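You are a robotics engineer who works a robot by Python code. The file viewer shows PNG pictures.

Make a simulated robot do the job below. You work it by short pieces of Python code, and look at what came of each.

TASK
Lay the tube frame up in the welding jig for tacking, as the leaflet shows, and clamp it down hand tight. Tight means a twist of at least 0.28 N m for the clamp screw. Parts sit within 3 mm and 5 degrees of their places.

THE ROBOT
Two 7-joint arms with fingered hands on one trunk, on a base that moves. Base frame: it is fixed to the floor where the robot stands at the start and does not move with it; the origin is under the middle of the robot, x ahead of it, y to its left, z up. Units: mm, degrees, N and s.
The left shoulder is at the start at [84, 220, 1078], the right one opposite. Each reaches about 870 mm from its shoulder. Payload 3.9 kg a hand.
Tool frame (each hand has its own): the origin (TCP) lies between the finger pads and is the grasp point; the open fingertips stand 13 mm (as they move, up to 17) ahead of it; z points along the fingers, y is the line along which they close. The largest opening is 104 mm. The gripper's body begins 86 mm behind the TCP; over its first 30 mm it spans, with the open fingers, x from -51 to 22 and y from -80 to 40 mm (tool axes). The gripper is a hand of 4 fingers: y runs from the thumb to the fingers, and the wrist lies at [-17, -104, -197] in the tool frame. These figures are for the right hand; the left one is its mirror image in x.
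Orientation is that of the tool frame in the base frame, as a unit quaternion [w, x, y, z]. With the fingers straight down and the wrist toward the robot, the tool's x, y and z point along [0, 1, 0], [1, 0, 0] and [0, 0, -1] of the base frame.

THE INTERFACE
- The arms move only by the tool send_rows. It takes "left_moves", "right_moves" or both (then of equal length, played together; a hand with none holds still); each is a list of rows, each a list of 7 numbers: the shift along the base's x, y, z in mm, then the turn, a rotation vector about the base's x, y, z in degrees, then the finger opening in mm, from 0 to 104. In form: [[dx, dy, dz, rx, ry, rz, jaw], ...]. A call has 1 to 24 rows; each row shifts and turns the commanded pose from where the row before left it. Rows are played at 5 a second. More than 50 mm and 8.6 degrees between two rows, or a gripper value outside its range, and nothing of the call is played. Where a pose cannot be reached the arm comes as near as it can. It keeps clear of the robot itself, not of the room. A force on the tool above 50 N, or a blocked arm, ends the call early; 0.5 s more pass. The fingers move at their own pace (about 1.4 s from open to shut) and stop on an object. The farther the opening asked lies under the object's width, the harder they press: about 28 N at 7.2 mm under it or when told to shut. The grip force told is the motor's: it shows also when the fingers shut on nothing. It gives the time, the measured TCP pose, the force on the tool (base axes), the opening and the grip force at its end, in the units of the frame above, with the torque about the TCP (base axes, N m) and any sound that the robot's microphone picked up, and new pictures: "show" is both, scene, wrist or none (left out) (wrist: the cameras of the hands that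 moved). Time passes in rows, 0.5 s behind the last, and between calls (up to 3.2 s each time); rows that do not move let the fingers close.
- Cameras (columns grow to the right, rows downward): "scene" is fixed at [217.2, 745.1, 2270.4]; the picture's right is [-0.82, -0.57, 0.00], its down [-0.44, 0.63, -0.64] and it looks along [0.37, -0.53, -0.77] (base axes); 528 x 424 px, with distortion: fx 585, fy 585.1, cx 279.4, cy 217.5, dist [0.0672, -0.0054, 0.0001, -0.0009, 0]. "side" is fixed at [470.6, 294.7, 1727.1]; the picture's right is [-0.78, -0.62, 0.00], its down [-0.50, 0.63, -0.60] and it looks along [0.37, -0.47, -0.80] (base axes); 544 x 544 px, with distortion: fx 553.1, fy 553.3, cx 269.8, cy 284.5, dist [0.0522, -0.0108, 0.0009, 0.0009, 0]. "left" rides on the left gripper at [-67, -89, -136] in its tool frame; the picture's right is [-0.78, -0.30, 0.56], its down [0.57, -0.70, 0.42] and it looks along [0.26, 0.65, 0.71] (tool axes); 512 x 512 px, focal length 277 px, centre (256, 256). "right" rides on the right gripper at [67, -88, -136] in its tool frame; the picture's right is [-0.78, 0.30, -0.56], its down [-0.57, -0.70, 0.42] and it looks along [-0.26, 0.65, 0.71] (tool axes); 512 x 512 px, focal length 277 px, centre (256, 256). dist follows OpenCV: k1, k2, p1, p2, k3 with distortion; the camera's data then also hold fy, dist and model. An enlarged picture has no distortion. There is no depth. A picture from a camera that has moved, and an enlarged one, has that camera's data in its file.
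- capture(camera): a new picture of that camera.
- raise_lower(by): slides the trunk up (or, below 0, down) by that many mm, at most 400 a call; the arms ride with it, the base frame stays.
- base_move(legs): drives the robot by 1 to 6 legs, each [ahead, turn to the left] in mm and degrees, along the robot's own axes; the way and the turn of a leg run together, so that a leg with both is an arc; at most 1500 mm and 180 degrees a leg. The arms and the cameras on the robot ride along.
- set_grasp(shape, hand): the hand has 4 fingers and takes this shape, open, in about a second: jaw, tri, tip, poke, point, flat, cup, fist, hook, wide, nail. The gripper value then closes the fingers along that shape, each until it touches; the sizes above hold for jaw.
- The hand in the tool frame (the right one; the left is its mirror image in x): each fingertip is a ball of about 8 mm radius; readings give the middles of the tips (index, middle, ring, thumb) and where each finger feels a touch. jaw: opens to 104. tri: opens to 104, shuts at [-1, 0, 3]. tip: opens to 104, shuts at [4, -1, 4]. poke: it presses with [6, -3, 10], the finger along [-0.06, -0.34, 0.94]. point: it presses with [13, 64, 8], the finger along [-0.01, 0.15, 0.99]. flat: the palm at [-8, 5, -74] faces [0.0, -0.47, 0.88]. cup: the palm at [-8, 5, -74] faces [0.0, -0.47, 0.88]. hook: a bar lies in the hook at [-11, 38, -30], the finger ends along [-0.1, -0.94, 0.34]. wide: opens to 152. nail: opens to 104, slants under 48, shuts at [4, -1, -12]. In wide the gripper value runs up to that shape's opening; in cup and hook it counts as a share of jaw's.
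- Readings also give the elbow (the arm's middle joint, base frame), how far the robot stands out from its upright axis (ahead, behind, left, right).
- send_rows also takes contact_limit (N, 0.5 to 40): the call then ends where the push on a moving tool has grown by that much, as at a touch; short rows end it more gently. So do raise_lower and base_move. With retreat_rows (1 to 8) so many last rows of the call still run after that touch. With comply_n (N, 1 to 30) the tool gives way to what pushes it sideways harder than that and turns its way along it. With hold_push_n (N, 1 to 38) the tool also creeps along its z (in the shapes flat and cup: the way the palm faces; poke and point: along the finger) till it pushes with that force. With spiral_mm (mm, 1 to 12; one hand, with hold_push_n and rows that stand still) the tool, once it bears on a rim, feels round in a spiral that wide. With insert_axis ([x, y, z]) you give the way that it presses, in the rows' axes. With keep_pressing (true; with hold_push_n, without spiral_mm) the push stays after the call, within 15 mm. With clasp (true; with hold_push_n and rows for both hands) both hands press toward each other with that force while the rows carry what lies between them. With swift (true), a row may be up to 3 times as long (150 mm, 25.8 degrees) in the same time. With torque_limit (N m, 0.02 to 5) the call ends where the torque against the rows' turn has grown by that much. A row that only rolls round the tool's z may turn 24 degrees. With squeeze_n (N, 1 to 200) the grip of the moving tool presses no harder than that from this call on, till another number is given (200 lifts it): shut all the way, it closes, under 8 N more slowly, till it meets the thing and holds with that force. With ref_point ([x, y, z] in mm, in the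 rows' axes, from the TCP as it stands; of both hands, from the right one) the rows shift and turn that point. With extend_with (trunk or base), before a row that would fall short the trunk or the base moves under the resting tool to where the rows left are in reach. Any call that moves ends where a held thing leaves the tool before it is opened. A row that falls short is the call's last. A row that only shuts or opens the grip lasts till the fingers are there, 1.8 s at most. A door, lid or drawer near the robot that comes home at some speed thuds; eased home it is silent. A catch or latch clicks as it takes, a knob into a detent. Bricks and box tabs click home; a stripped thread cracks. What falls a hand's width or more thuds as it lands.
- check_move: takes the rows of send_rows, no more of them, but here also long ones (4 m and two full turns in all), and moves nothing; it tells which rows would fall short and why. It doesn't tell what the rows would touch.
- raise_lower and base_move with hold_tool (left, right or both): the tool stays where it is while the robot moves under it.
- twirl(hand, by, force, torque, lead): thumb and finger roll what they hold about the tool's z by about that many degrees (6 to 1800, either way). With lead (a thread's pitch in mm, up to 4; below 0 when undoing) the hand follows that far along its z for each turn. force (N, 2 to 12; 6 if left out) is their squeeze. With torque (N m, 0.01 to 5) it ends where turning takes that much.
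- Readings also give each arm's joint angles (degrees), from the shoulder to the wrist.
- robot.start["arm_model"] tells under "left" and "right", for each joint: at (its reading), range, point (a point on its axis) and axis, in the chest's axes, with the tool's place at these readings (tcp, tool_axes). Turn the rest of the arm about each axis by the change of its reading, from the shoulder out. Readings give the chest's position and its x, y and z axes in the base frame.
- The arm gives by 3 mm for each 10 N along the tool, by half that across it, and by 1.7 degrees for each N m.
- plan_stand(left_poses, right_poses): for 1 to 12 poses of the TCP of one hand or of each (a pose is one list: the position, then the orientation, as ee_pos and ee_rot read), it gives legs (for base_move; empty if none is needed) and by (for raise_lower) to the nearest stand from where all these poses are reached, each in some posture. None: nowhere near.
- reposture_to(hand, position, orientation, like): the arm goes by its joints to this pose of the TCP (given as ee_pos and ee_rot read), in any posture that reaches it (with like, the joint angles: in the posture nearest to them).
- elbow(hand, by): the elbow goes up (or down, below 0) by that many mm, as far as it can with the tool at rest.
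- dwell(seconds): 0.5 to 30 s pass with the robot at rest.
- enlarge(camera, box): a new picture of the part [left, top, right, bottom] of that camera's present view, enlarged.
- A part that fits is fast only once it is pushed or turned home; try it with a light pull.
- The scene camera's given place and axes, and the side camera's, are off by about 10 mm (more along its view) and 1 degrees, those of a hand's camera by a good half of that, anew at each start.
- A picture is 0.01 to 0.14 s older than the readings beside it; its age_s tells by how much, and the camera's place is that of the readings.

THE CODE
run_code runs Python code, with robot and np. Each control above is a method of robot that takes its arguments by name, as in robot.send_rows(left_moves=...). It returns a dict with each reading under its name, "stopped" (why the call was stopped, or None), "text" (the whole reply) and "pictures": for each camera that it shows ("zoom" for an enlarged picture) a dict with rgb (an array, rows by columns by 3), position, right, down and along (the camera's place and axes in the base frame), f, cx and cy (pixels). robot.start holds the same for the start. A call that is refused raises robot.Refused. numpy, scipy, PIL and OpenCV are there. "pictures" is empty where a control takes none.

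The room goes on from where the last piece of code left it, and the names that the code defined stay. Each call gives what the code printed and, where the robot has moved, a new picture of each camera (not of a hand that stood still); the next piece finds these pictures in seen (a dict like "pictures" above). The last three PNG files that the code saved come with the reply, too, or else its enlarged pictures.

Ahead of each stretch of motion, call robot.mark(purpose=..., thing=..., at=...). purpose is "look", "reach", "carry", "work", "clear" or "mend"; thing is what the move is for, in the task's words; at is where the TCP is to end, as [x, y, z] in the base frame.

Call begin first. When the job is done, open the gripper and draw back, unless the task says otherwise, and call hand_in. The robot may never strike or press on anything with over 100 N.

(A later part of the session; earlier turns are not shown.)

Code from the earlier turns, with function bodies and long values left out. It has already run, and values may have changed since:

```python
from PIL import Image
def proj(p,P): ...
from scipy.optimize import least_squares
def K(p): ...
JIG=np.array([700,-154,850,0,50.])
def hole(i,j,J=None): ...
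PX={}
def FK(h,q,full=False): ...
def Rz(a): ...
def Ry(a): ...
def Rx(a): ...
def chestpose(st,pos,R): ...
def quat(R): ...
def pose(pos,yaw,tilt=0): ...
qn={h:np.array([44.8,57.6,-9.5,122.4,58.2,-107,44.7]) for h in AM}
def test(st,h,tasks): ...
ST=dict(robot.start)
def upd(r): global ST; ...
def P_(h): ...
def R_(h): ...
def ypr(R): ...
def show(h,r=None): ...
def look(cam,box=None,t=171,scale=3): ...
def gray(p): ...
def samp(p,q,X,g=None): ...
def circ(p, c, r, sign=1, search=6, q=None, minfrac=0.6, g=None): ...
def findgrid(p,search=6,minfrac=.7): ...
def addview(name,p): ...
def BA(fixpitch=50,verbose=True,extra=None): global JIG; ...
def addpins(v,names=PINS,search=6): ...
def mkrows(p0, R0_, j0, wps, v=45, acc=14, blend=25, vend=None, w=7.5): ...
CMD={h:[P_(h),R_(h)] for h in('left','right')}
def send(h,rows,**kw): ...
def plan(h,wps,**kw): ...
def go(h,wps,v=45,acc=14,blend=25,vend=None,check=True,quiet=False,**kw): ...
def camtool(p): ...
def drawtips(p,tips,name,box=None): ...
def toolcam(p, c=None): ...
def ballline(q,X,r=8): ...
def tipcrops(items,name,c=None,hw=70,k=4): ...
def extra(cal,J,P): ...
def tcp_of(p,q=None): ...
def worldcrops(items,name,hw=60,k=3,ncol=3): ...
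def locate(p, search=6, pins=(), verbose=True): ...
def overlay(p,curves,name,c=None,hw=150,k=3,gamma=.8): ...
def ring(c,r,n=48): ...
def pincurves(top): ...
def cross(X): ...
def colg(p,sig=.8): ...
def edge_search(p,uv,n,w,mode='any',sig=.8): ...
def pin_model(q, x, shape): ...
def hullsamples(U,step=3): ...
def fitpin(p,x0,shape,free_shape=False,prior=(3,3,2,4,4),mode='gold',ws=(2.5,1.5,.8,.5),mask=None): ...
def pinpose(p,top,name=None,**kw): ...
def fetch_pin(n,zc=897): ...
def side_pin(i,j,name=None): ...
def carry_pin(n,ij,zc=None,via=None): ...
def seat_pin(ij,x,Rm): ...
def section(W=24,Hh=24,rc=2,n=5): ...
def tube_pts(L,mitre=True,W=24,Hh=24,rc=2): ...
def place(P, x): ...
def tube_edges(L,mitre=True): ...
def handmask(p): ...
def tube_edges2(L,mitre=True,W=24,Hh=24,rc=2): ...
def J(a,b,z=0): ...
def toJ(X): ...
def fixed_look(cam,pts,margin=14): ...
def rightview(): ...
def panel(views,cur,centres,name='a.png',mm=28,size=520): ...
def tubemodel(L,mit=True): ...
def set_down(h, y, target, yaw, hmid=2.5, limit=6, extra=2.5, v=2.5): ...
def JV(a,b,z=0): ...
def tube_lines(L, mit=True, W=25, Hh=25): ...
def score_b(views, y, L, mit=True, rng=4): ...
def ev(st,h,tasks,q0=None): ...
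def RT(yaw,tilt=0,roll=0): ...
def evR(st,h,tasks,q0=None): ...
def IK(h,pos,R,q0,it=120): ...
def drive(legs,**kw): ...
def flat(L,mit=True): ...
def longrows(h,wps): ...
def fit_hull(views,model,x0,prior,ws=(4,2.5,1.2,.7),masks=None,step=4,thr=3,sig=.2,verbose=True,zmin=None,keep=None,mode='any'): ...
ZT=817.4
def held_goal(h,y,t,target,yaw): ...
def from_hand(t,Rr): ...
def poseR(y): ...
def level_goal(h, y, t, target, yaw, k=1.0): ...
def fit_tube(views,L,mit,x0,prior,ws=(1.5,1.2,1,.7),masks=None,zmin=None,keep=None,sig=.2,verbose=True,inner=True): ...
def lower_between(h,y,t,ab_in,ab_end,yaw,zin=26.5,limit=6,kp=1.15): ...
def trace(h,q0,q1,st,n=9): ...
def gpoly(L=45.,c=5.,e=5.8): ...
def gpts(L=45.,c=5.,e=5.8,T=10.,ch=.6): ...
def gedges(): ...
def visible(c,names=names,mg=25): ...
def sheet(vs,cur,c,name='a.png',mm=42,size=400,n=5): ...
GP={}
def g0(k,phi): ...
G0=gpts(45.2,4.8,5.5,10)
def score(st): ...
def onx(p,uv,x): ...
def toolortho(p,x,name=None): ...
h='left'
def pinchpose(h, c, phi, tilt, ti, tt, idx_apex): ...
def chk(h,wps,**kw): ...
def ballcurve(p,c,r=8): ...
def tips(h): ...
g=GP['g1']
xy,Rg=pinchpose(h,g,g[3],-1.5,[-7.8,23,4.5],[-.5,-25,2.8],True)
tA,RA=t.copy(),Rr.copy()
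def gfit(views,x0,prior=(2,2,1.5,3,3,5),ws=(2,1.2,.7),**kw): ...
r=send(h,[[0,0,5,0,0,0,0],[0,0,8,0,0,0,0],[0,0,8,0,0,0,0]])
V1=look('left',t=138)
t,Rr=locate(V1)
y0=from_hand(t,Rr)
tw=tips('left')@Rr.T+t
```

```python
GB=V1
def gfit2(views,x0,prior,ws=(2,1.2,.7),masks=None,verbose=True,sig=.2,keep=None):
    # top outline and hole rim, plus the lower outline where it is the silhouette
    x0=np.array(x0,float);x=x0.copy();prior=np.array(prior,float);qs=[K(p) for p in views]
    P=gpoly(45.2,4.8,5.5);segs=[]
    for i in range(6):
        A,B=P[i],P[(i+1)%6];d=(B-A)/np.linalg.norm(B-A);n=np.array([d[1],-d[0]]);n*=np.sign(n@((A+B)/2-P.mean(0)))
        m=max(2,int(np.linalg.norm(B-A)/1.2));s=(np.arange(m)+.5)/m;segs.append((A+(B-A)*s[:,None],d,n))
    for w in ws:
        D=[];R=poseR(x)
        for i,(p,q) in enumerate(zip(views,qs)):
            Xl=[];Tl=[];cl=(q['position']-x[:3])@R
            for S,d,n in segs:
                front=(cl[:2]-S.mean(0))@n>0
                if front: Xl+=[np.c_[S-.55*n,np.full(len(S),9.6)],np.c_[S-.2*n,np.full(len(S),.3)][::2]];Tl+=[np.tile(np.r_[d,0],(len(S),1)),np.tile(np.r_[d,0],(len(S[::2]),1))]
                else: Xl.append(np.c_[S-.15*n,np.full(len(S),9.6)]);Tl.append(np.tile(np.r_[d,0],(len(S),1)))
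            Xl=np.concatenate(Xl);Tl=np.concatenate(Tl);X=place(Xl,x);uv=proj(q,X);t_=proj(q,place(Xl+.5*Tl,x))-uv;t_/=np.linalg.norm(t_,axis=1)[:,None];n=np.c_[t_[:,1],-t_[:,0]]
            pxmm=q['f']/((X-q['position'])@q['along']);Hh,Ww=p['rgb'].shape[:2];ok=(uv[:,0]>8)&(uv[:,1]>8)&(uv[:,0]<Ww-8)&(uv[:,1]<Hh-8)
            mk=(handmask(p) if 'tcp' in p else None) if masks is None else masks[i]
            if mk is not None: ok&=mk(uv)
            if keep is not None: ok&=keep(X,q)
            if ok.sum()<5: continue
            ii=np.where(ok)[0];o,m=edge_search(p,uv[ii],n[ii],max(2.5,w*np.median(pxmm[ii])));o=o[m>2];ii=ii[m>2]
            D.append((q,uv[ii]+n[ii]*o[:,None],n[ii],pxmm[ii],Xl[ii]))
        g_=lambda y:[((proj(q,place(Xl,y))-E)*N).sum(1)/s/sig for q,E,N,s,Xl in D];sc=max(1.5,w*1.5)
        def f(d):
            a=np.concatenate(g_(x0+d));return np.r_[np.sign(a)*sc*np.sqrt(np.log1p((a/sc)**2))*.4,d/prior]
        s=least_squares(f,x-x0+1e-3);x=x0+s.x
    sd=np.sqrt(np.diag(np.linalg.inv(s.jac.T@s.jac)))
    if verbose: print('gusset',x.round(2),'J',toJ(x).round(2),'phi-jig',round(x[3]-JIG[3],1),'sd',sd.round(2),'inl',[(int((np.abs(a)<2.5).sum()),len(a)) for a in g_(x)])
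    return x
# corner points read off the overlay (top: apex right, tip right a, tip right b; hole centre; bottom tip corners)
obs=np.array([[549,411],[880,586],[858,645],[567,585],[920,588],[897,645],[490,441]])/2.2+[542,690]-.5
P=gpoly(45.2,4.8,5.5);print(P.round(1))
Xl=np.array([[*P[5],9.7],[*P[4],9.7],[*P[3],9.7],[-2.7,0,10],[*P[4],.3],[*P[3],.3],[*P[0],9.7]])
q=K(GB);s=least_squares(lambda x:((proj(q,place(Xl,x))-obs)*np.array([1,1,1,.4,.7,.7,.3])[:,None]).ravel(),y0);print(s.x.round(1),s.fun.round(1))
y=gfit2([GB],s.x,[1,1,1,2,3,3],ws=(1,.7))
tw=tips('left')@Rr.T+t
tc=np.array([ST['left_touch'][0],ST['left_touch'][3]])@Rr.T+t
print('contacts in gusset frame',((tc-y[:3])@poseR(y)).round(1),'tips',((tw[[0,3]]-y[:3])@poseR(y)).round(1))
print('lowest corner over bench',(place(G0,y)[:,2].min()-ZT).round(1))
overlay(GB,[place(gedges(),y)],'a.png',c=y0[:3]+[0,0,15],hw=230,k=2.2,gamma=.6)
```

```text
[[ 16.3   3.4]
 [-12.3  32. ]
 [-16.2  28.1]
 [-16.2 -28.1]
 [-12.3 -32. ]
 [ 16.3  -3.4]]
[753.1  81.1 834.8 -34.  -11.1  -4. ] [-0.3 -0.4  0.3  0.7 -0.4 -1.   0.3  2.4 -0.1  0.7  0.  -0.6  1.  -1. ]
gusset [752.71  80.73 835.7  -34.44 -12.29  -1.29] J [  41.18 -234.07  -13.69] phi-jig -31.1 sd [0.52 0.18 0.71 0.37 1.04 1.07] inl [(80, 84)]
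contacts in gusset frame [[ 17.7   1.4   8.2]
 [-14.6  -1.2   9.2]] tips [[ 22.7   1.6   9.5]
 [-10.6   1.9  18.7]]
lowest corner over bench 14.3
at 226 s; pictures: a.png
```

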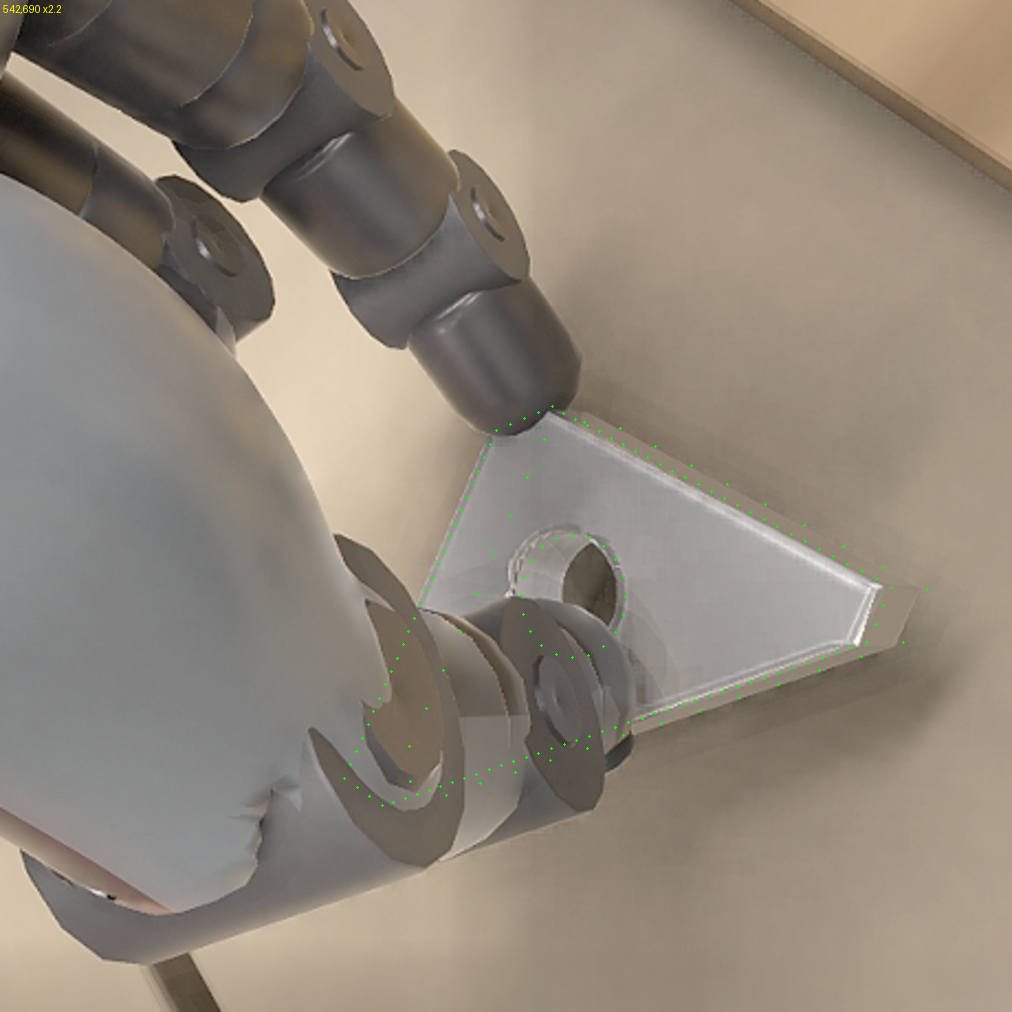

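```python
robot.mark(purpose='mend',thing='gusset 1',at=[756,83,832])
CMD[h]=[t.copy(),Rr.copy()]
r=go(h,[(t-[0,0,11],Rr),(t-[0,0,17],)],v=4,acc=4,blend=1,contact_limit=2.0)
c=CMD[h][0].copy()
r=send(h,[[0,0,0,0,0,0,42]]);show(h,r)
V1=look('left',t=138);t,Rr=locate(V1);print('tcp height',t[2]-ZT)
g=gfit2([V1],np.r_[753,81,ZT,-34,0,0],[3,3,.3,5,.1,.1],ws=(3,2,1,.7))
tw=tips('left')@Rr.T+t;print('tips in gusset frame',((tw-g[:3])@Rz(g[3]))[[0,3]].round(1))
overlay(V1,[place(gedges(),g),ballcurve(V1,tw[0]),ballcurve(V1,tw[3])],'a.png',c=g[:3]+[0,0,15],hw=230,k=2.2,gamma=.6)
```

```text
t=228.0 left pos [756.5  83.1 841.4] ypr [-22.02   1.65   0.01] F [-0.3, 0.7, -0.2] T [0.02, -0.03, 0.0] gap 20.4 grip 7.9 stop stopped in row 5 (left hand): the force on the tool changed by as much as was asked; the commanded pose now lies on the row's line, as far along as the tool got
    left_fingertips: [[-7.5, 15.8, 2.8], [11.1, -2.1, -57.2], [30.2, -4.1, -64.1], [0.9, -17.4, 2.7]]
    left_touch: [[-6.9, 11.1, 5.1], -, -, [-1.3, -19.4, 12.0]]
    left_joint angles: [97.1, 112.8, -145.2, 130.1, 27.7, -14.0, 55.7]
    left joints allow a turn about the tool's z of: [0.0, -120.0]
    stopped in row 5 (left hand): the force on the tool changed by as much as was asked; the commanded pose now lies on the row's line, as far along as the tool got
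t=229.5 left pos [756.6  83.1 841.3] ypr [-22.02   1.65   0.01] F [-0.3, 0.3, -0.7] T [-0.02, -0.02, -0.02] gap 42.4 grip 0.0 stop None
    left_mean force: [0.09, -0.16, -0.26]
    left_fingertips: [[-9.1, 27.2, 3.7], [11.2, -4.1, -45.8], [29.9, -6.9, -53.9], [0.1, -30.3, 3.1]]
    left_joint angles: [97.1, 112.8, -145.3, 130.1, 27.5, -13.9, 55.9]
    left joints allow a turn about the tool's z of: [0.0, -120.0]
located: n 2 rms px 0.2 own [-0.03  0.03 -0.    0.99  0.25 -0.43] sd [0.52 0.71 0.76] tcp [758.75  83.83 839.49] ypr [-22.19   1.53   0.  ] tcp-cmd [ 2.25  0.73 -1.91]
tcp height 22.089834224882566
gusset [753.53  82.27 817.53 -34.7   -0.01   0.01] J [  41.91 -235.66  -31.86] phi-jig -31.4 sd [0.22 0.12 0.28 0.4  0.1  0.1 ] inl [(73, 74)]
tips in gusset frame [[ 31.8   1.2  17.5]
 [-26.3  -2.2  19.7]]
at 230 s; pictures: scene, left, side, a.png
```

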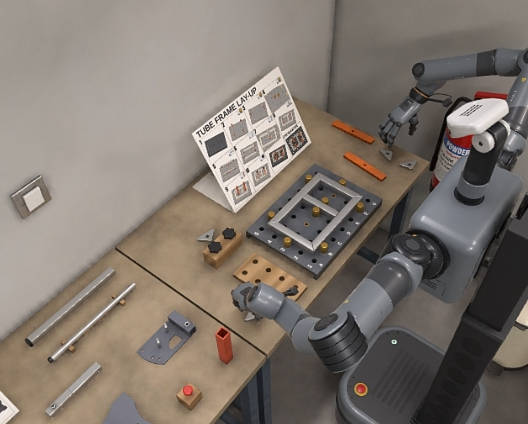

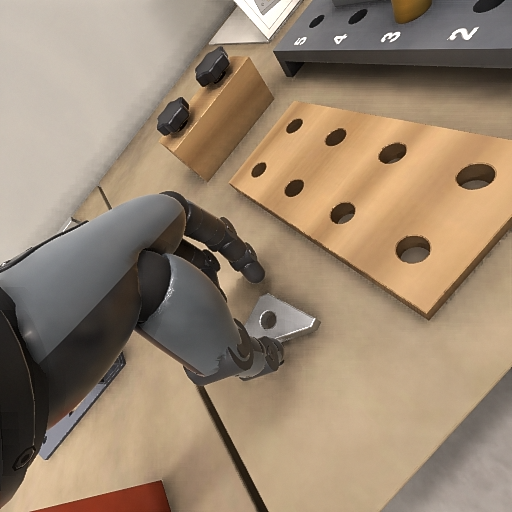

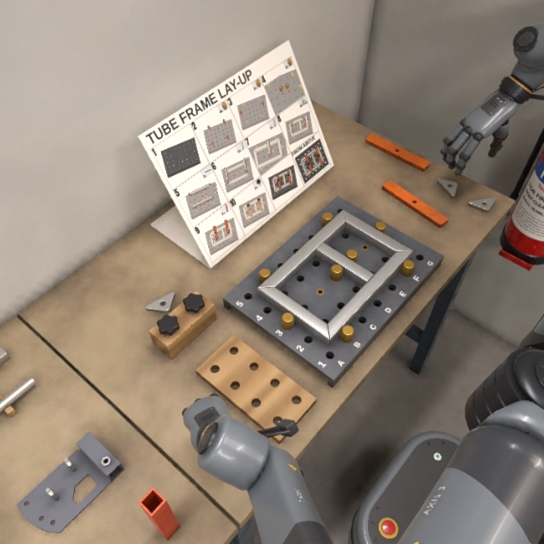

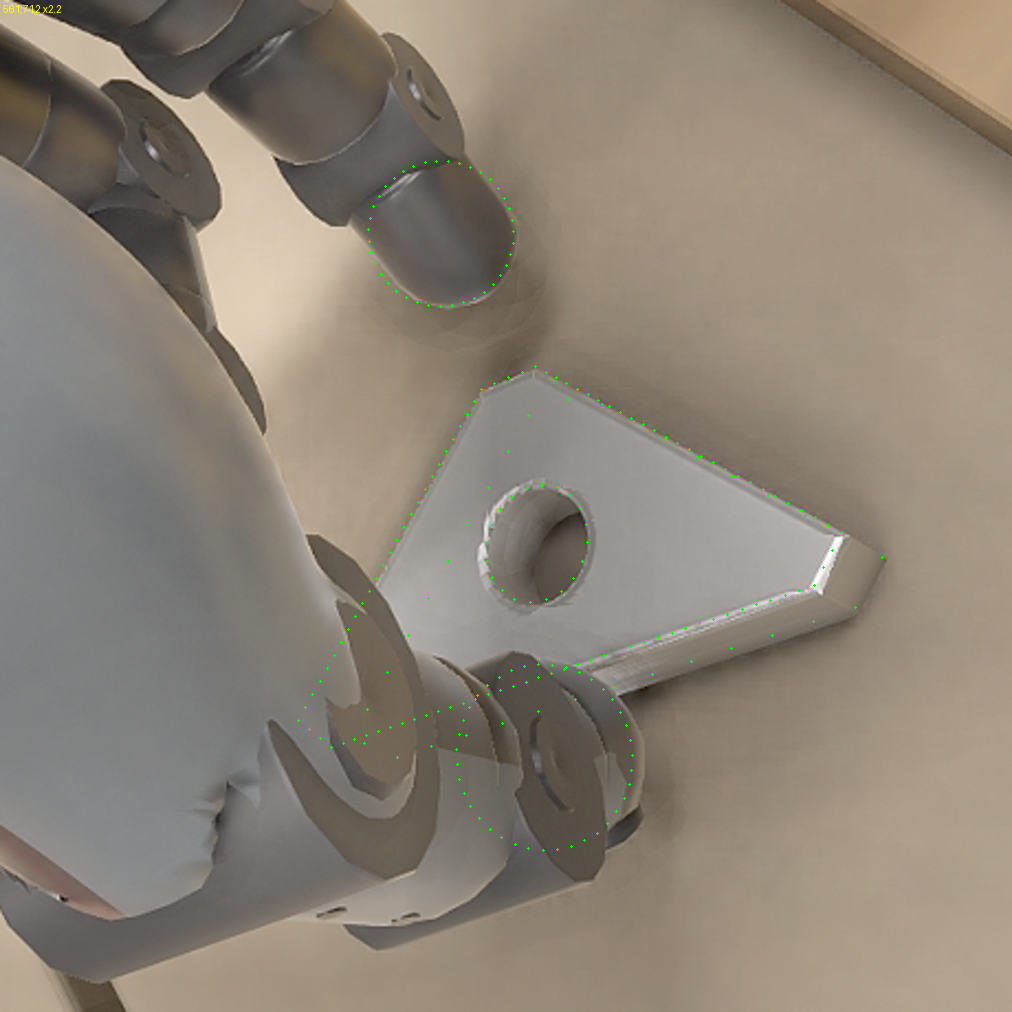

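```python
g=g[:4].copy();g[2]=ZT;g[:2]-=.5*np.array([np.cos(np.radians(g[3])),np.sin(np.radians(g[3]))])
xy,Rg=pinchpose(h,g,g[3],2.0,[-8.3,22.5,4.5],[-.3,-23.5,2.3],True);print(xy,ypr(Rg))
CMD[h]=[t.copy(),Rr.copy()]
r=go(h,[(np.r_[xy,ZT+18],Rg),(np.r_[xy,ZT+9],)],v=2.5,acc=3,blend=1.5,contact_limit=3)
r=send(h,[[0,0,0,0,0,0,42]]*2,hold_push_n=3.5);show(h,r)
r=send(h,[[0,0,0,0,0,0,0]],squeeze_n=6,hold_push_n=3.5);show(h,r)
V1=look('left',t=138);t,Rr=locate(V1);print('tcp height',t[2]-ZT)
tw=tips('left')@Rr.T+t;print('tips in gusset frame',((tw-g[:3])@Rz(g[3]))[[0,3]].round(1))
overlay(V1,[place(gedges(),g),ballcurve(V1,tw[0]),ballcurve(V1,tw[3])],'a.png',c=g[:3]+[0,0,15],hw=230,k=2.2,gamma=.6)
```

```text
[755.27298144  86.30082704] [-24.82929396  -2.           0.        ]
CHECK left hand would fall short: row 5 (row 5: joint 3 at its end (1 is at the shoulder); short by 3.0 mm and 1.0 degrees; another posture of the arm reaches the last pose; with extend_with the robot looks for a place from which the rows are in reach)
left fingertips at the last pose, as now bent (base frame): [[773.0, 67.0, 825.0], [752.0, 99.0, 874.0], [757.0, 118.0, 882.0], [725.0, 99.0, 824.0]]
Traceback (most recent call last):
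  File "code109", line 4, in <module>
    r=go(h,[(np.r_[xy,ZT+18],Rg),(np.r_[xy,ZT+9],)],v=2.5,acc=3,blend=1.5,contact_limit=3)
  File "code17", line 5, in go
    if not c['text'].startswith('every row is in reach'): print('CHECK',c['text']);raise RuntimeError('unreachable')
                                                                                   ^^^^^^^^^^^^^^^^^^^^^^^^^^^^^^^^^
RuntimeError: unreachable
at 230 s; pictures: scene, side
```

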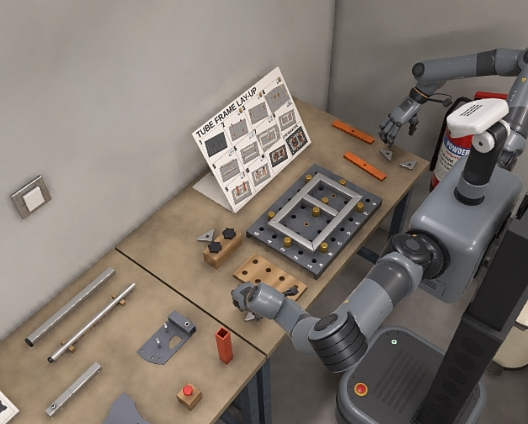

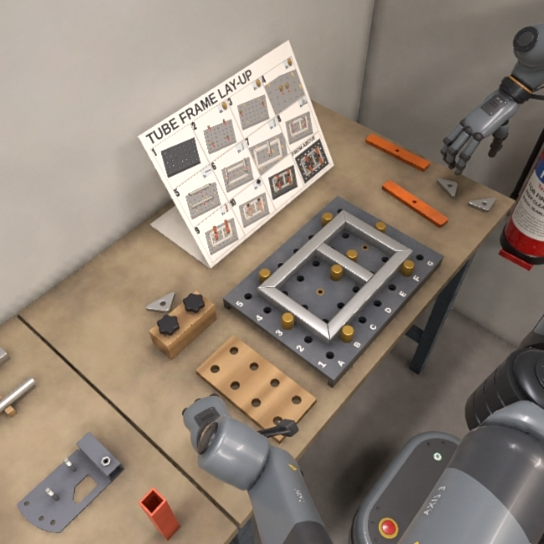

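```python
for zz in (14,13,12,11,10):
    print(zz,robot.check_move(left_moves=plan(h,[(np.r_[xy,ZT+18],Rg),(np.r_[xy,ZT+zz],)],v=2.5,acc=3,blend=1.5))['text'][:170])
q0=np.array(ST['left_joint angles'])
st=(309.7,-250.1,-3.3,106)
evR(st,'left',[('low',np.r_[xy,ZT+12],Rg)],q0=q0);evR(st,'left',[('low',np.r_[xy,ZT+12],Rg)])
qg,_,_=IK('left',*chestpose(st,np.r_[xy,ZT+60],Rg),qn['left'],it=200)
for s in np.linspace(0,1,11):
    p_,R__=FK('left',q0+(qg-q0)*s)[:2];print(round(s,1),(Rz(st[2])@p_+[st[0],st[1],1071+st[3]]).round(),ypr(Rz(st[2])@R__).round())
```

```text
14 every row is in reach
left fingertips at the last pose, as now bent (base frame): [[773.0, 67.0, 830.0], [751.0, 99.0, 879.0], [756.0, 118.0, 887.0], [725.0, 99.0, 829.0]
13 every row is in reach
left fingertips at the last pose, as now bent (base frame): [[773.0, 67.0, 829.0], [752.0, 99.0, 878.0], [757.0, 117.0, 886.0], [725.0, 99.0, 828.0]
12 every row is in reach
left fingertips at the last pose, as now bent (base frame): [[773.0, 67.0, 829.0], [751.0, 99.0, 877.0], [756.0, 118.0, 885.0], [725.0, 99.0, 827.0]
11 every row is in reach
left fingertips at the last pose, as now bent (base frame): [[773.0, 67.0, 827.0], [752.0, 99.0, 876.0], [757.0, 117.0, 884.0], [725.0, 99.0, 826.0]
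10 every row is in reach
left fingertips at the last pose, as now bent (base frame): [[773.0, 67.0, 827.0], [752.0, 99.0, 875.0], [757.0, 117.0, 883.0], [725.0, 99.0, 825.0]
low left e 2 m 24 [ 35 110 -85 120 -26   0 111] elbow [ 430.  246. 1258.] wrist(chest) [ 330.  416. -153.]
low left e 0 m 14 [-26  45   9 130  52 -61  -7] elbow [312. 178. 991.] wrist(chest) [ 328.  418. -155.]
0.0 [755.  85. 840.] [-22.   2.  -0.]
0.1 [774.  66. 839.] [-30.   4.   6.]
0.2 [788.  27. 835.] [-37.   6.   9.]
0.3 [794. -23. 831.] [-44.   6.  10.]
0.4 [794. -72. 832.] [-49.   4.   9.]
0.5 [ 794. -110.  841.] [-52.   2.   7.]
0.6 [ 797. -128.  857.] [-51.  -2.   5.]
0.7 [ 802. -117.  872.] [-48.  -4.   3.]
0.8 [804. -76. 882.] [-42.  -6.   1.]
0.9 [792.  -5. 883.] [-34.  -5.  -0.]
1.0 [755.  86. 877.] [-25.  -2.   0.]
at 230 s; pictures: scene, side
```

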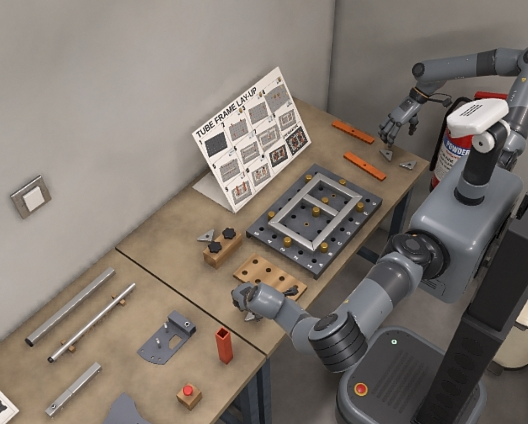

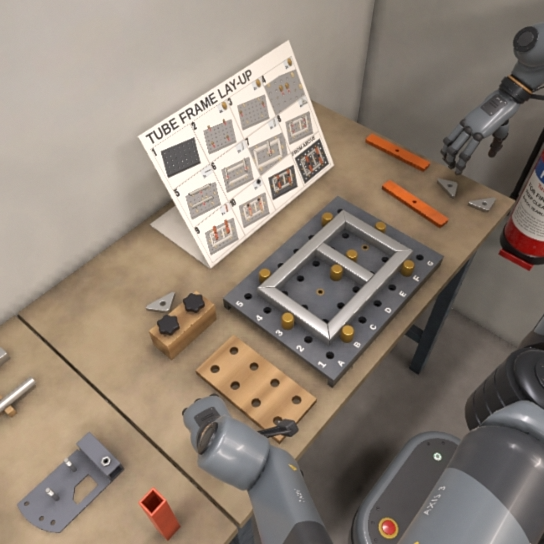

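```python
r=go(h,[(np.r_[xy,ZT+18],Rg),(np.r_[xy,ZT+10],)],v=2.5,acc=3,blend=1.5,contact_limit=3.5)
V1=look('left',t=138);t,Rr=locate(V1);print('tcp height',t[2]-ZT)
tw=tips('left')@Rr.T+t;print('tips in gusset frame',((tw-g[:3])@Rz(g[3]))[[0,3]].round(1))
overlay(V1,[place(gedges(),g),ballcurve(V1,tw[0]),ballcurve(V1,tw[3])],'a.png',c=g[:3]+[0,0,15],hw=230,k=2.2,gamma=.6)
```

```text
t=231.7 left pos [752.1  85.7 833.3] ypr [-24.75  -1.18  -0.07] F [-1.0, 1.4, 12.1] T [0.16, 0.41, 0.01] gap 43.8 grip 0.1 stop stopped in row 7 (left hand): the force on the tool changed by as much as was asked; the commanded pose now lies on the row's line, as far along as the tool got
    left_fingertips: [[-9.1, 27.2, 3.7], [11.2, -4.1, -45.8], [29.9, -6.9, -53.9], [0.5, -30.4, 3.2]]
    left_touch: [-, -, -, [-3.8, -34.8, 12.9]]
    left_joint angles: [94.6, 111.9, -147.1, 122.5, -8.7, -3.0, 88.0]
    left joints allow a turn about the tool's z of: [340.0, -120.0]
    stopped in row 7 (left hand): the force on the tool changed by as much as was asked; the commanded pose now lies on the row's line, as far along as the tool got
located: n 2 rms px 0.1 own [-0.03  0.03  0.02  1.15  0.51  0.28] sd [0.52 0.73 0.8 ] tcp [753.64  85.36 832.04] ypr [-24.97  -1.34   0.04] tcp-cmd [ 1.54 -0.34 -1.26]
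tcp height 14.637000614214458
tips in gusset frame [[ 27.3  -1.8  11.6]
 [-31.1  -2.   10.7]]
at 232 s; pictures: scene, left, side, a.png
```

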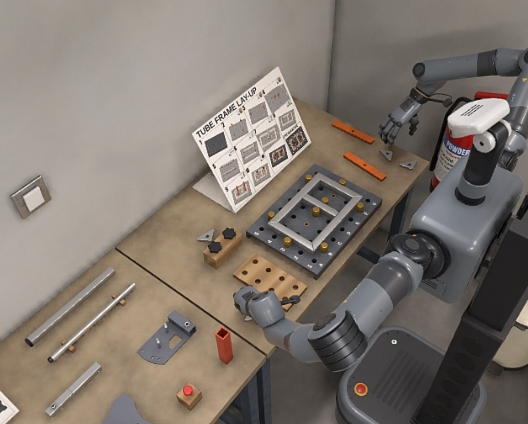

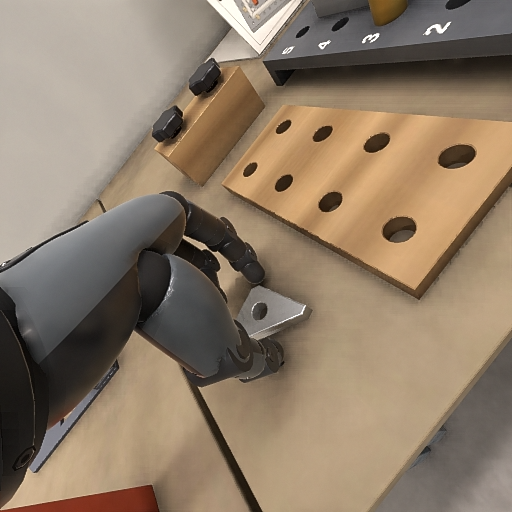

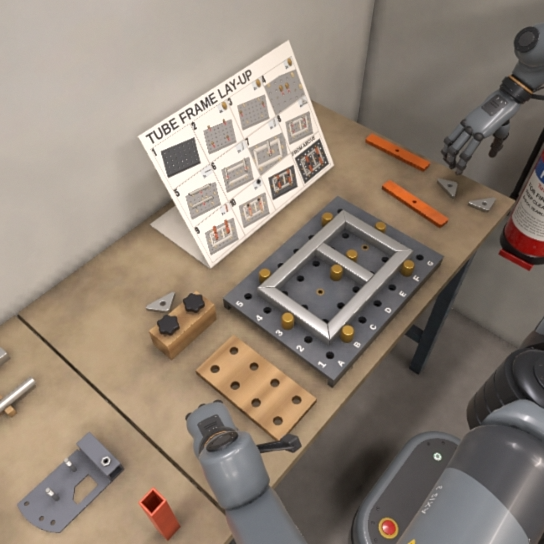

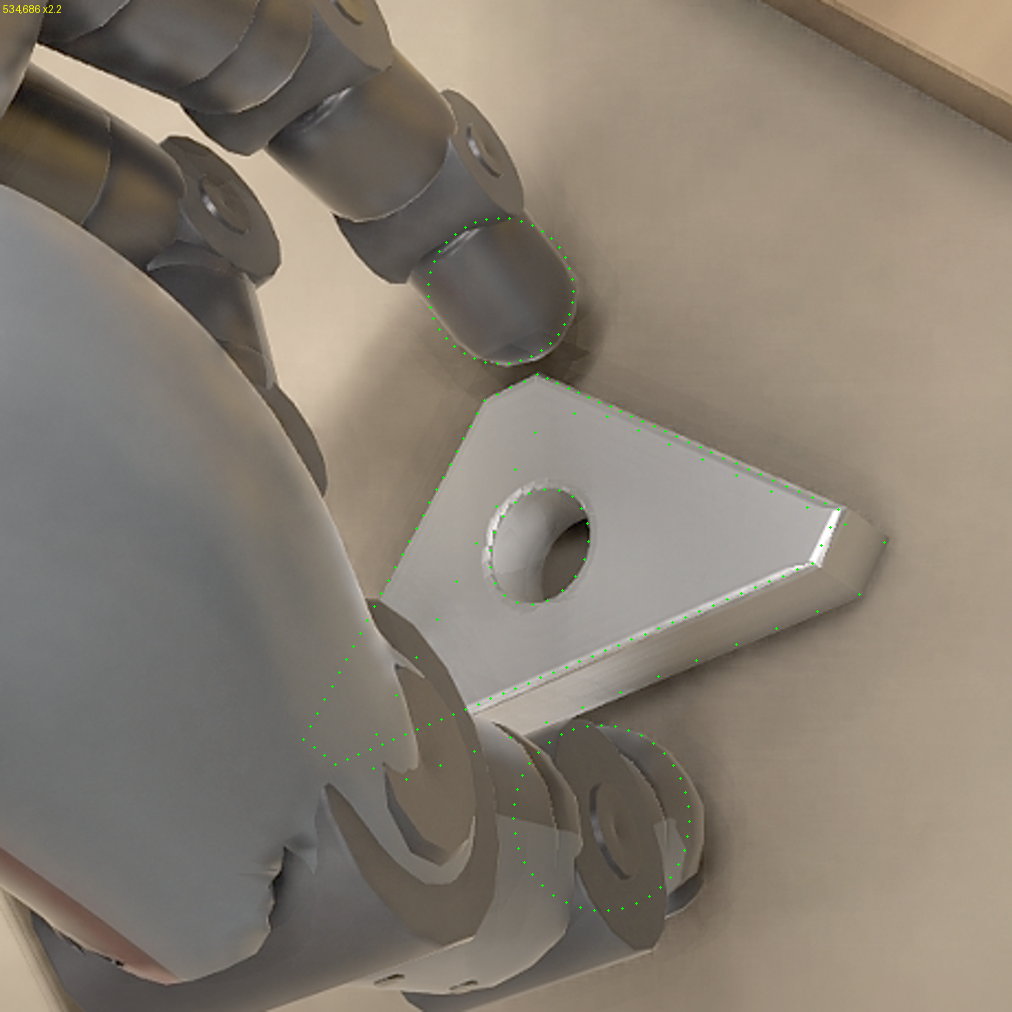

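```python
dv=Rz(g[3])@np.array([1.6,1.9,0])
ax_=Rz(-24.8)@np.array([0,1.,0])
rv=ax_*0.9
r=send(h,[[dv[0]*.3,dv[1]*.3,2.5,*(rv*.5),42],[dv[0]*.7,dv[1]*.7,0.5,*(rv*.5),37]]);show(h,r)
r=send(h,[[0,0,0,0,0,0,37]]*5,hold_push_n=2.5);show(h,r)
V1=look('left',t=138);t,Rr=locate(V1);print('tcp height',t[2]-ZT)
tw=tips('left')@Rr.T+t;print('tips in gusset frame',((tw-g[:3])@Rz(g[3]))[[0,3]].round(1))
overlay(V1,[place(gedges(),g),ballcurve(V1,tw[0]),ballcurve(V1,tw[3])],'a.png',c=g[:3]+[0,0,15],hw=230,k=2.2,gamma=.6)
```

```text
t=232.7 left pos [752.6  87.4 837.1] ypr [-24.91  -0.57   0.04] F [-0.2, 0.4, 0.5] T [0.01, -0.05, -0.01] gap 32.9 grip 0.1 stop None
    left_fingertips: [[-9.1, 23.9, 4.1], [11.2, -3.7, -47.7], [29.6, -6.7, -55.4], [-0.4, -24.6, 3.2]]
    left_joint angles: [81.9, 112.9, -133.1, 127.3, 12.3, -6.5, 67.7]
    left joints allow a turn about the tool's z of: [0.0, -130.0]
t=234.1 left pos [753.7  87.5 833.2] ypr [-24.91  -0.38   0.17] F [-0.6, 1.1, 13.1] T [0.09, 0.27, -0.01] gap 36.9 grip 0.1 stop None
    left_mean force: [-0.27, 0.17, 2.73]
    left_fingertips: [[-8.8, 24.5, 4.2], [10.8, -4.0, -46.2], [30.0, -6.6, -53.9], [0.8, -28.5, 3.1]]
    left_touch: [[-14.3, 25.0, 13.4], -, -, [-2.5, -32.9, 13.4]]
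    left_joint angles: [83.5, 111.5, -135.4, 125.1, 4.6, -5.4, 75.6]
    left joints allow a turn about the tool's z of: [340.0, -120.0]
located: n 2 rms px 0.08 own [ 0.02  0.01  0.    0.85 -0.32 -1.02] sd [0.51 0.74 0.82] tcp [755.97  85.35 830.96] ypr [-24.9   -0.61   0.08] tcp-cmd [ 1.47 -1.   -5.34]
tcp height 13.55940314357008
tips in gusset frame [[ 26.4  -0.6   9.6]
 [-27.4  -0.1  10.2]]
at 234 s; pictures: scene, left, side, a.png
```

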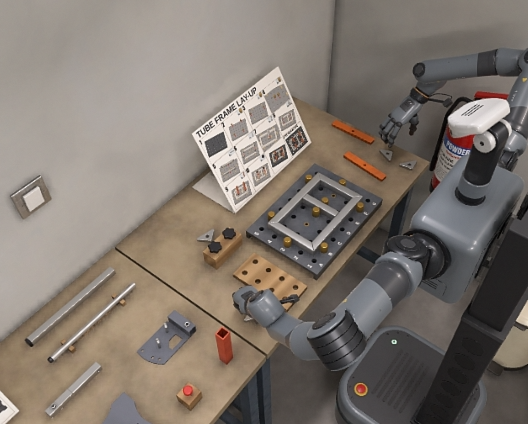

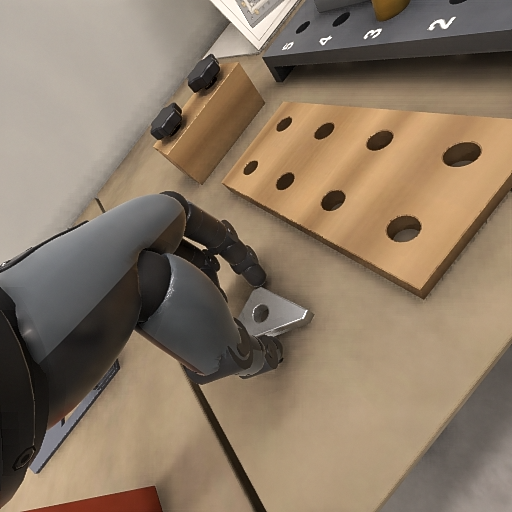

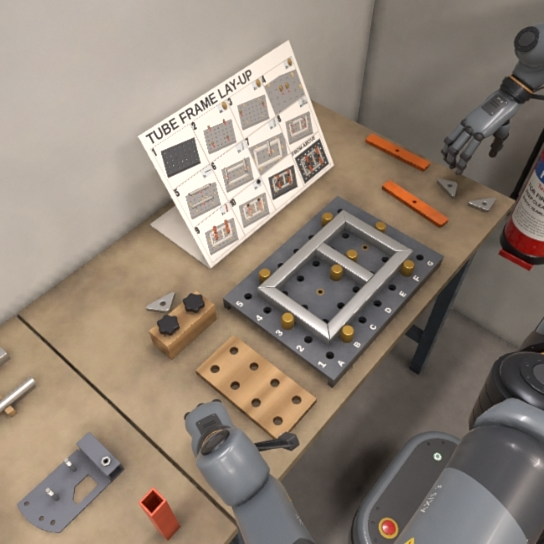

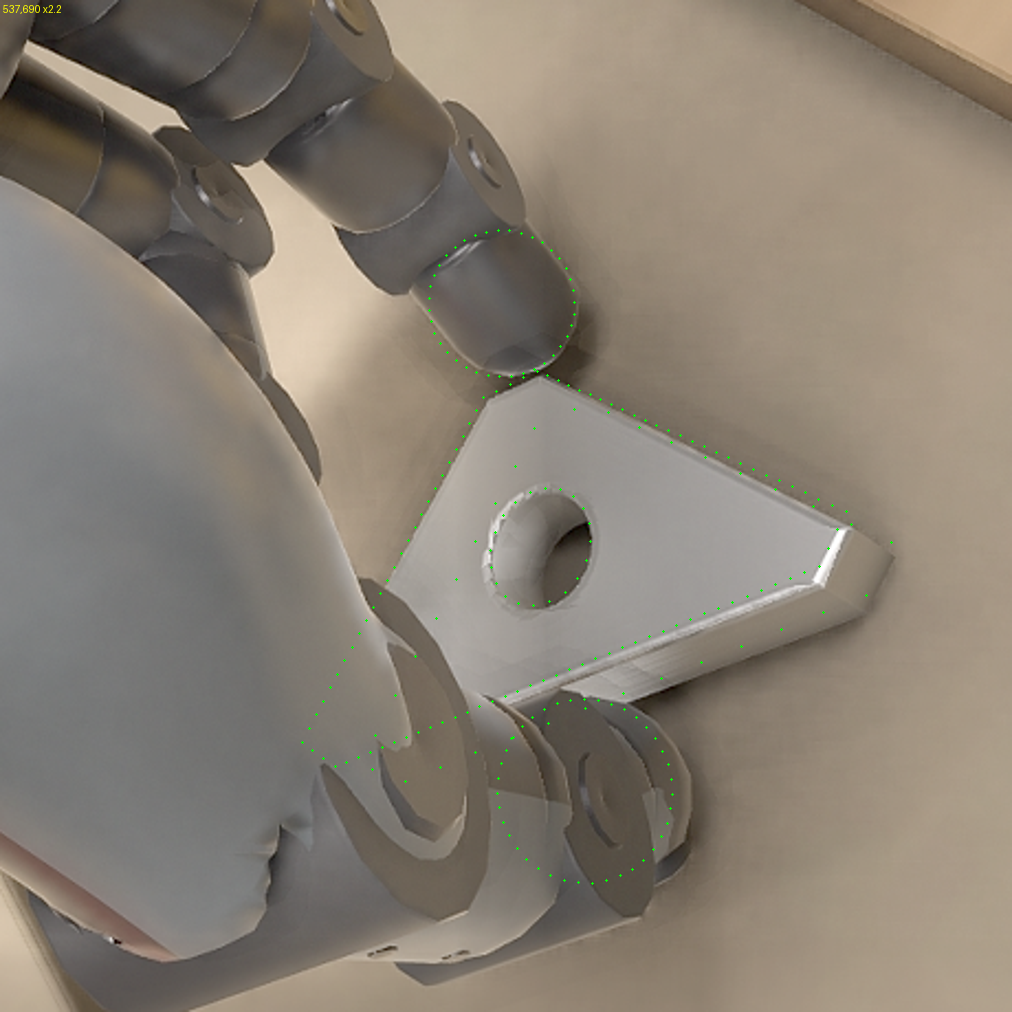

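```python
r=send(h,[[0,0,0,0,0,0,37]]*2+[[0,0,0,0,0,0,0]],squeeze_n=6,hold_push_n=2.5);show(h,r)
V1=look('left',t=138);t,Rr=locate(V1);print('tcp height',t[2]-ZT)
g=gfit2([V1],np.r_[g[:2]-[.4,-.4],ZT,g[3]-1.5,0,0],[2,2,.3,3,.1,.1],ws=(1.5,1,.7))
tw=tips('left')@Rr.T+t;print('tips in gusset frame',((tw-g[:3])@Rz(g[3]))[[0,3]].round(1))
GA=V1;tA,RA=t.copy(),Rr.copy();tube_t=RA.T@(g[:3]-tA);tube_R=RA.T@Rz(g[3])
CMD[h]=[t.copy(),Rr.copy()]
robot.mark(purpose='carry',thing='gusset 1',at=[float(v) for v in J(125,75,14).round()])
r=send(h,[[0,0,4,0,0,0,0],[0,0,7,0,0,0,0],[0,0,7,0,0,0,0]]);show(h,r)
V1=look('left',t=138);t,Rr=locate(V1)
y0=from_hand(t,Rr)
tw=tips('left')@Rr.T+t
W=Image.new('RGB',(1840,920))
W.paste(overlay(GA,[place(gedges(),g)],None,c=g[:3]+[0,0,15],hw=230,k=2,gamma=.6),(0,0))
W.paste(overlay(V1,[place(gedges(),y0),ballcurve(V1,tw[0]),ballcurve(V1,tw[3])],None,c=y0[:3]+[0,0,15],hw=230,k=2,gamma=.6),(920,0));W.save('a.png')
```

```text
t=235.9 left pos [752.7  87.  836.2] ypr [-24.91  -0.51  -0.05] F [-0.5, -0.5, 2.7] T [-0.06, -0.03, 0.0] gap 27.7 grip 5.3 stop None
    left_mean force: [-0.07, 0.01, 3.01]
    left_fingertips: [[-8.6, 19.7, 4.1], [11.3, -3.7, -53.2], [29.4, -7.2, -61.7], [0.5, -23.6, 3.4]]
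    left_touch: [[-8.5, 14.9, 7.5], -, -, [-0.5, -16.6, 6.7]]
    left_joint angles: [81.4, 112.8, -132.6, 127.1, 11.3, -6.4, 68.7]
    left joints allow a turn about the tool's z of: [0.0, -120.0]
located: n 2 rms px 0.06 own [-0.02  0.01  0.    0.47  0.55  0.1 ] sd [0.51 0.73 0.79] tcp [755.26  86.41 835.93] ypr [-25.03  -0.69   0.08] tcp-cmd [ 0.77  0.06 -0.37]
tcp height 18.533910937040787
gusset [753.22  83.73 817.51 -36.77  -0.01   0.01] J [  41.52 -237.1   -31.88] phi-jig -33.5 sd [0.25 0.15 0.29 0.5  0.1  0.1 ] inl [(60, 64)]
tips in gusset frame [[ 21.1  -1.   14.5]
 [-23.1  -0.9  14.7]]
t=237.0 left pos [753.5  88.2 846.4] ypr [-24.91  -0.51  -0.05] F [-0.1, 0.3, -0.1] T [-0.03, 0.02, -0.02] gap 14.3 grip 6.0 stop stopped in row 3 (left hand): the held thing left the tool; the commanded pose is now the measured one
    left_fingertips: [[-6.9, 8.4, 3.1], [11.3, -3.2, -56.8], [29.6, -4.9, -64.5], [-1.5, -12.3, 1.3]]
    left_joint angles: [77.4, 114.6, -126.0, 130.8, 26.3, -9.2, 54.7]
    left joints allow a turn about the tool's z of: [0.0, 0.0]
    stopped in row 3 (left hand): the held thing left the tool; the commanded pose is now the measured one
located: n 3 rms px 0.07 own [-0.03  0.03 -0.02  0.36 -0.07 -1.03] sd [0.5  0.39 0.33] tcp [755.74  86.91 845.86] ypr [-25.01  -0.61   0.03] tcp-cmd [ 2.24 -1.29 -0.54]
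at 237 s; pictures: scene, left, side, a.png
```

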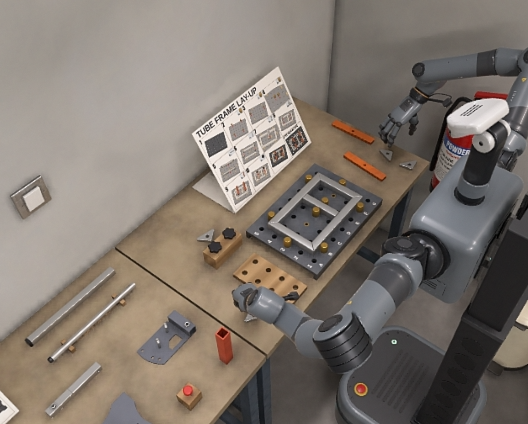

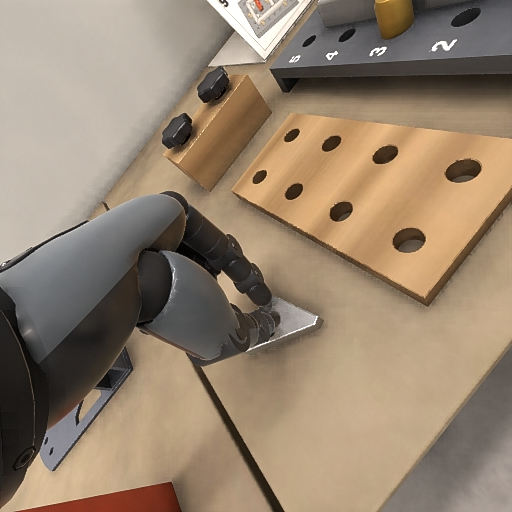

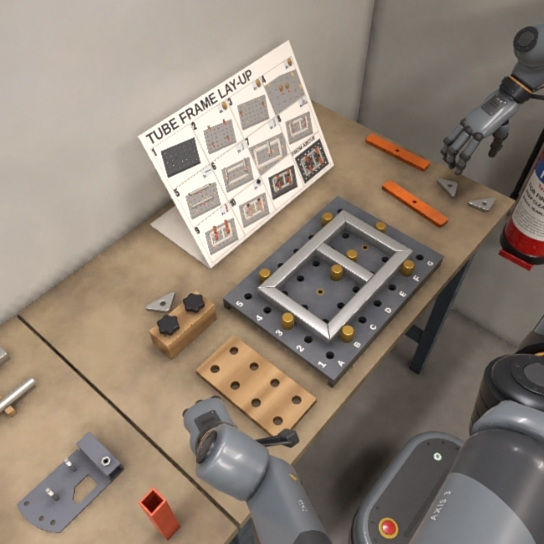

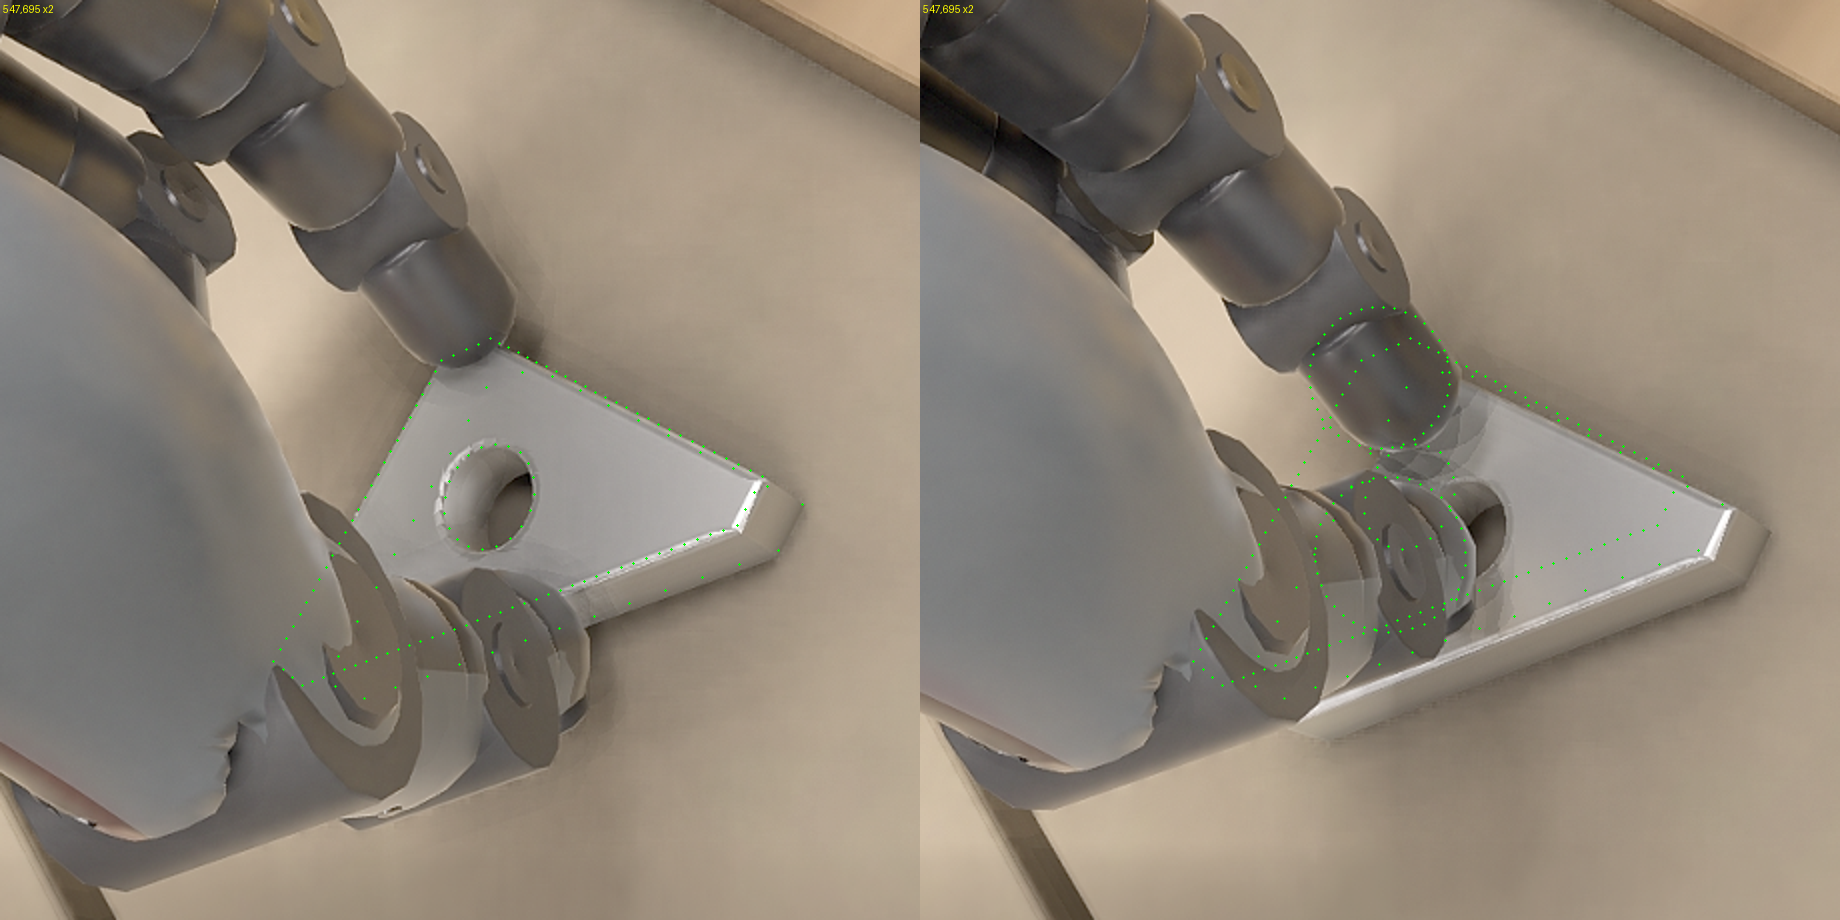

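```python
robot.mark(purpose='mend',thing='gusset 1',at=[755,86,831])
CMD[h]=[t.copy(),Rr.copy()]
r=send(h,[[0,0,0,0,0,0,39]]);show(h,r)
# pin rack holes as extra marks for the hand camera
RK=[]
for k in ['p00','p01','p02','p03','p10','p11','p12','p13']:
    c=np.r_[PX[k][:2],PX['rk'][2]];RK.append(c)
V1=look('left',t=138);t,Rr=locate(V1);print('tcp height',t[2]-ZT)
g=gfit2([V1],np.r_[g[:2],ZT,g[3],0,0],[2,2,.3,3,.1,.1],ws=(2,1.5,1,.7))
a=np.linspace(0,6.283,40)[:,None]
W=Image.new('RGB',(1840,920))
W.paste(overlay(V1,[place(gedges(),g)],None,c=g[:3]+[0,0,15],hw=230,k=2,gamma=.6),(0,0))
W.paste(overlay(V1,[c+8.2*np.c_[np.cos(a),np.sin(a),0*a] for c in RK],None,hw=420,k=920/840,gamma=.6),(920,0));W.save('a.png')
```

```text
t=238.4 left pos [753.3  88.2 846.5] ypr [-24.91  -0.51  -0.05] F [-0.7, -0.1, 0.2] T [-0.02, 0.02, -0.01] gap 37.2 grip 0.2 stop None
    left_mean force: [-0.14, 0.32, -0.15]
    left_fingertips: [[-9.0, 25.6, 4.4], [11.5, -3.8, -44.6], [30.5, -6.7, -54.1], [-0.2, -28.4, 2.8]]
    left_joint angles: [77.5, 114.6, -126.1, 130.7, 26.0, -9.1, 54.9]
    left joints allow a turn about the tool's z of: [0.0, 0.0]
located: n 3 rms px 0.05 own [-0.03  0.04  0.    1.18  0.12 -0.22] sd [0.51 0.39 0.32] tcp [755.92  86.78 845.13] ypr [-24.91  -0.66   0.02] tcp-cmd [ 0.18 -0.13 -0.73]
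tcp height 27.732093595505035
gusset [751.87  84.07 817.52 -35.26  -0.01   0.01] J [  40.15 -237.36  -31.87] phi-jig -32.0 sd [0.22 0.11 0.28 0.37 0.1  0.1 ] inl [(79, 83)]
at 238 s; pictures: scene, left, side, a.png
```

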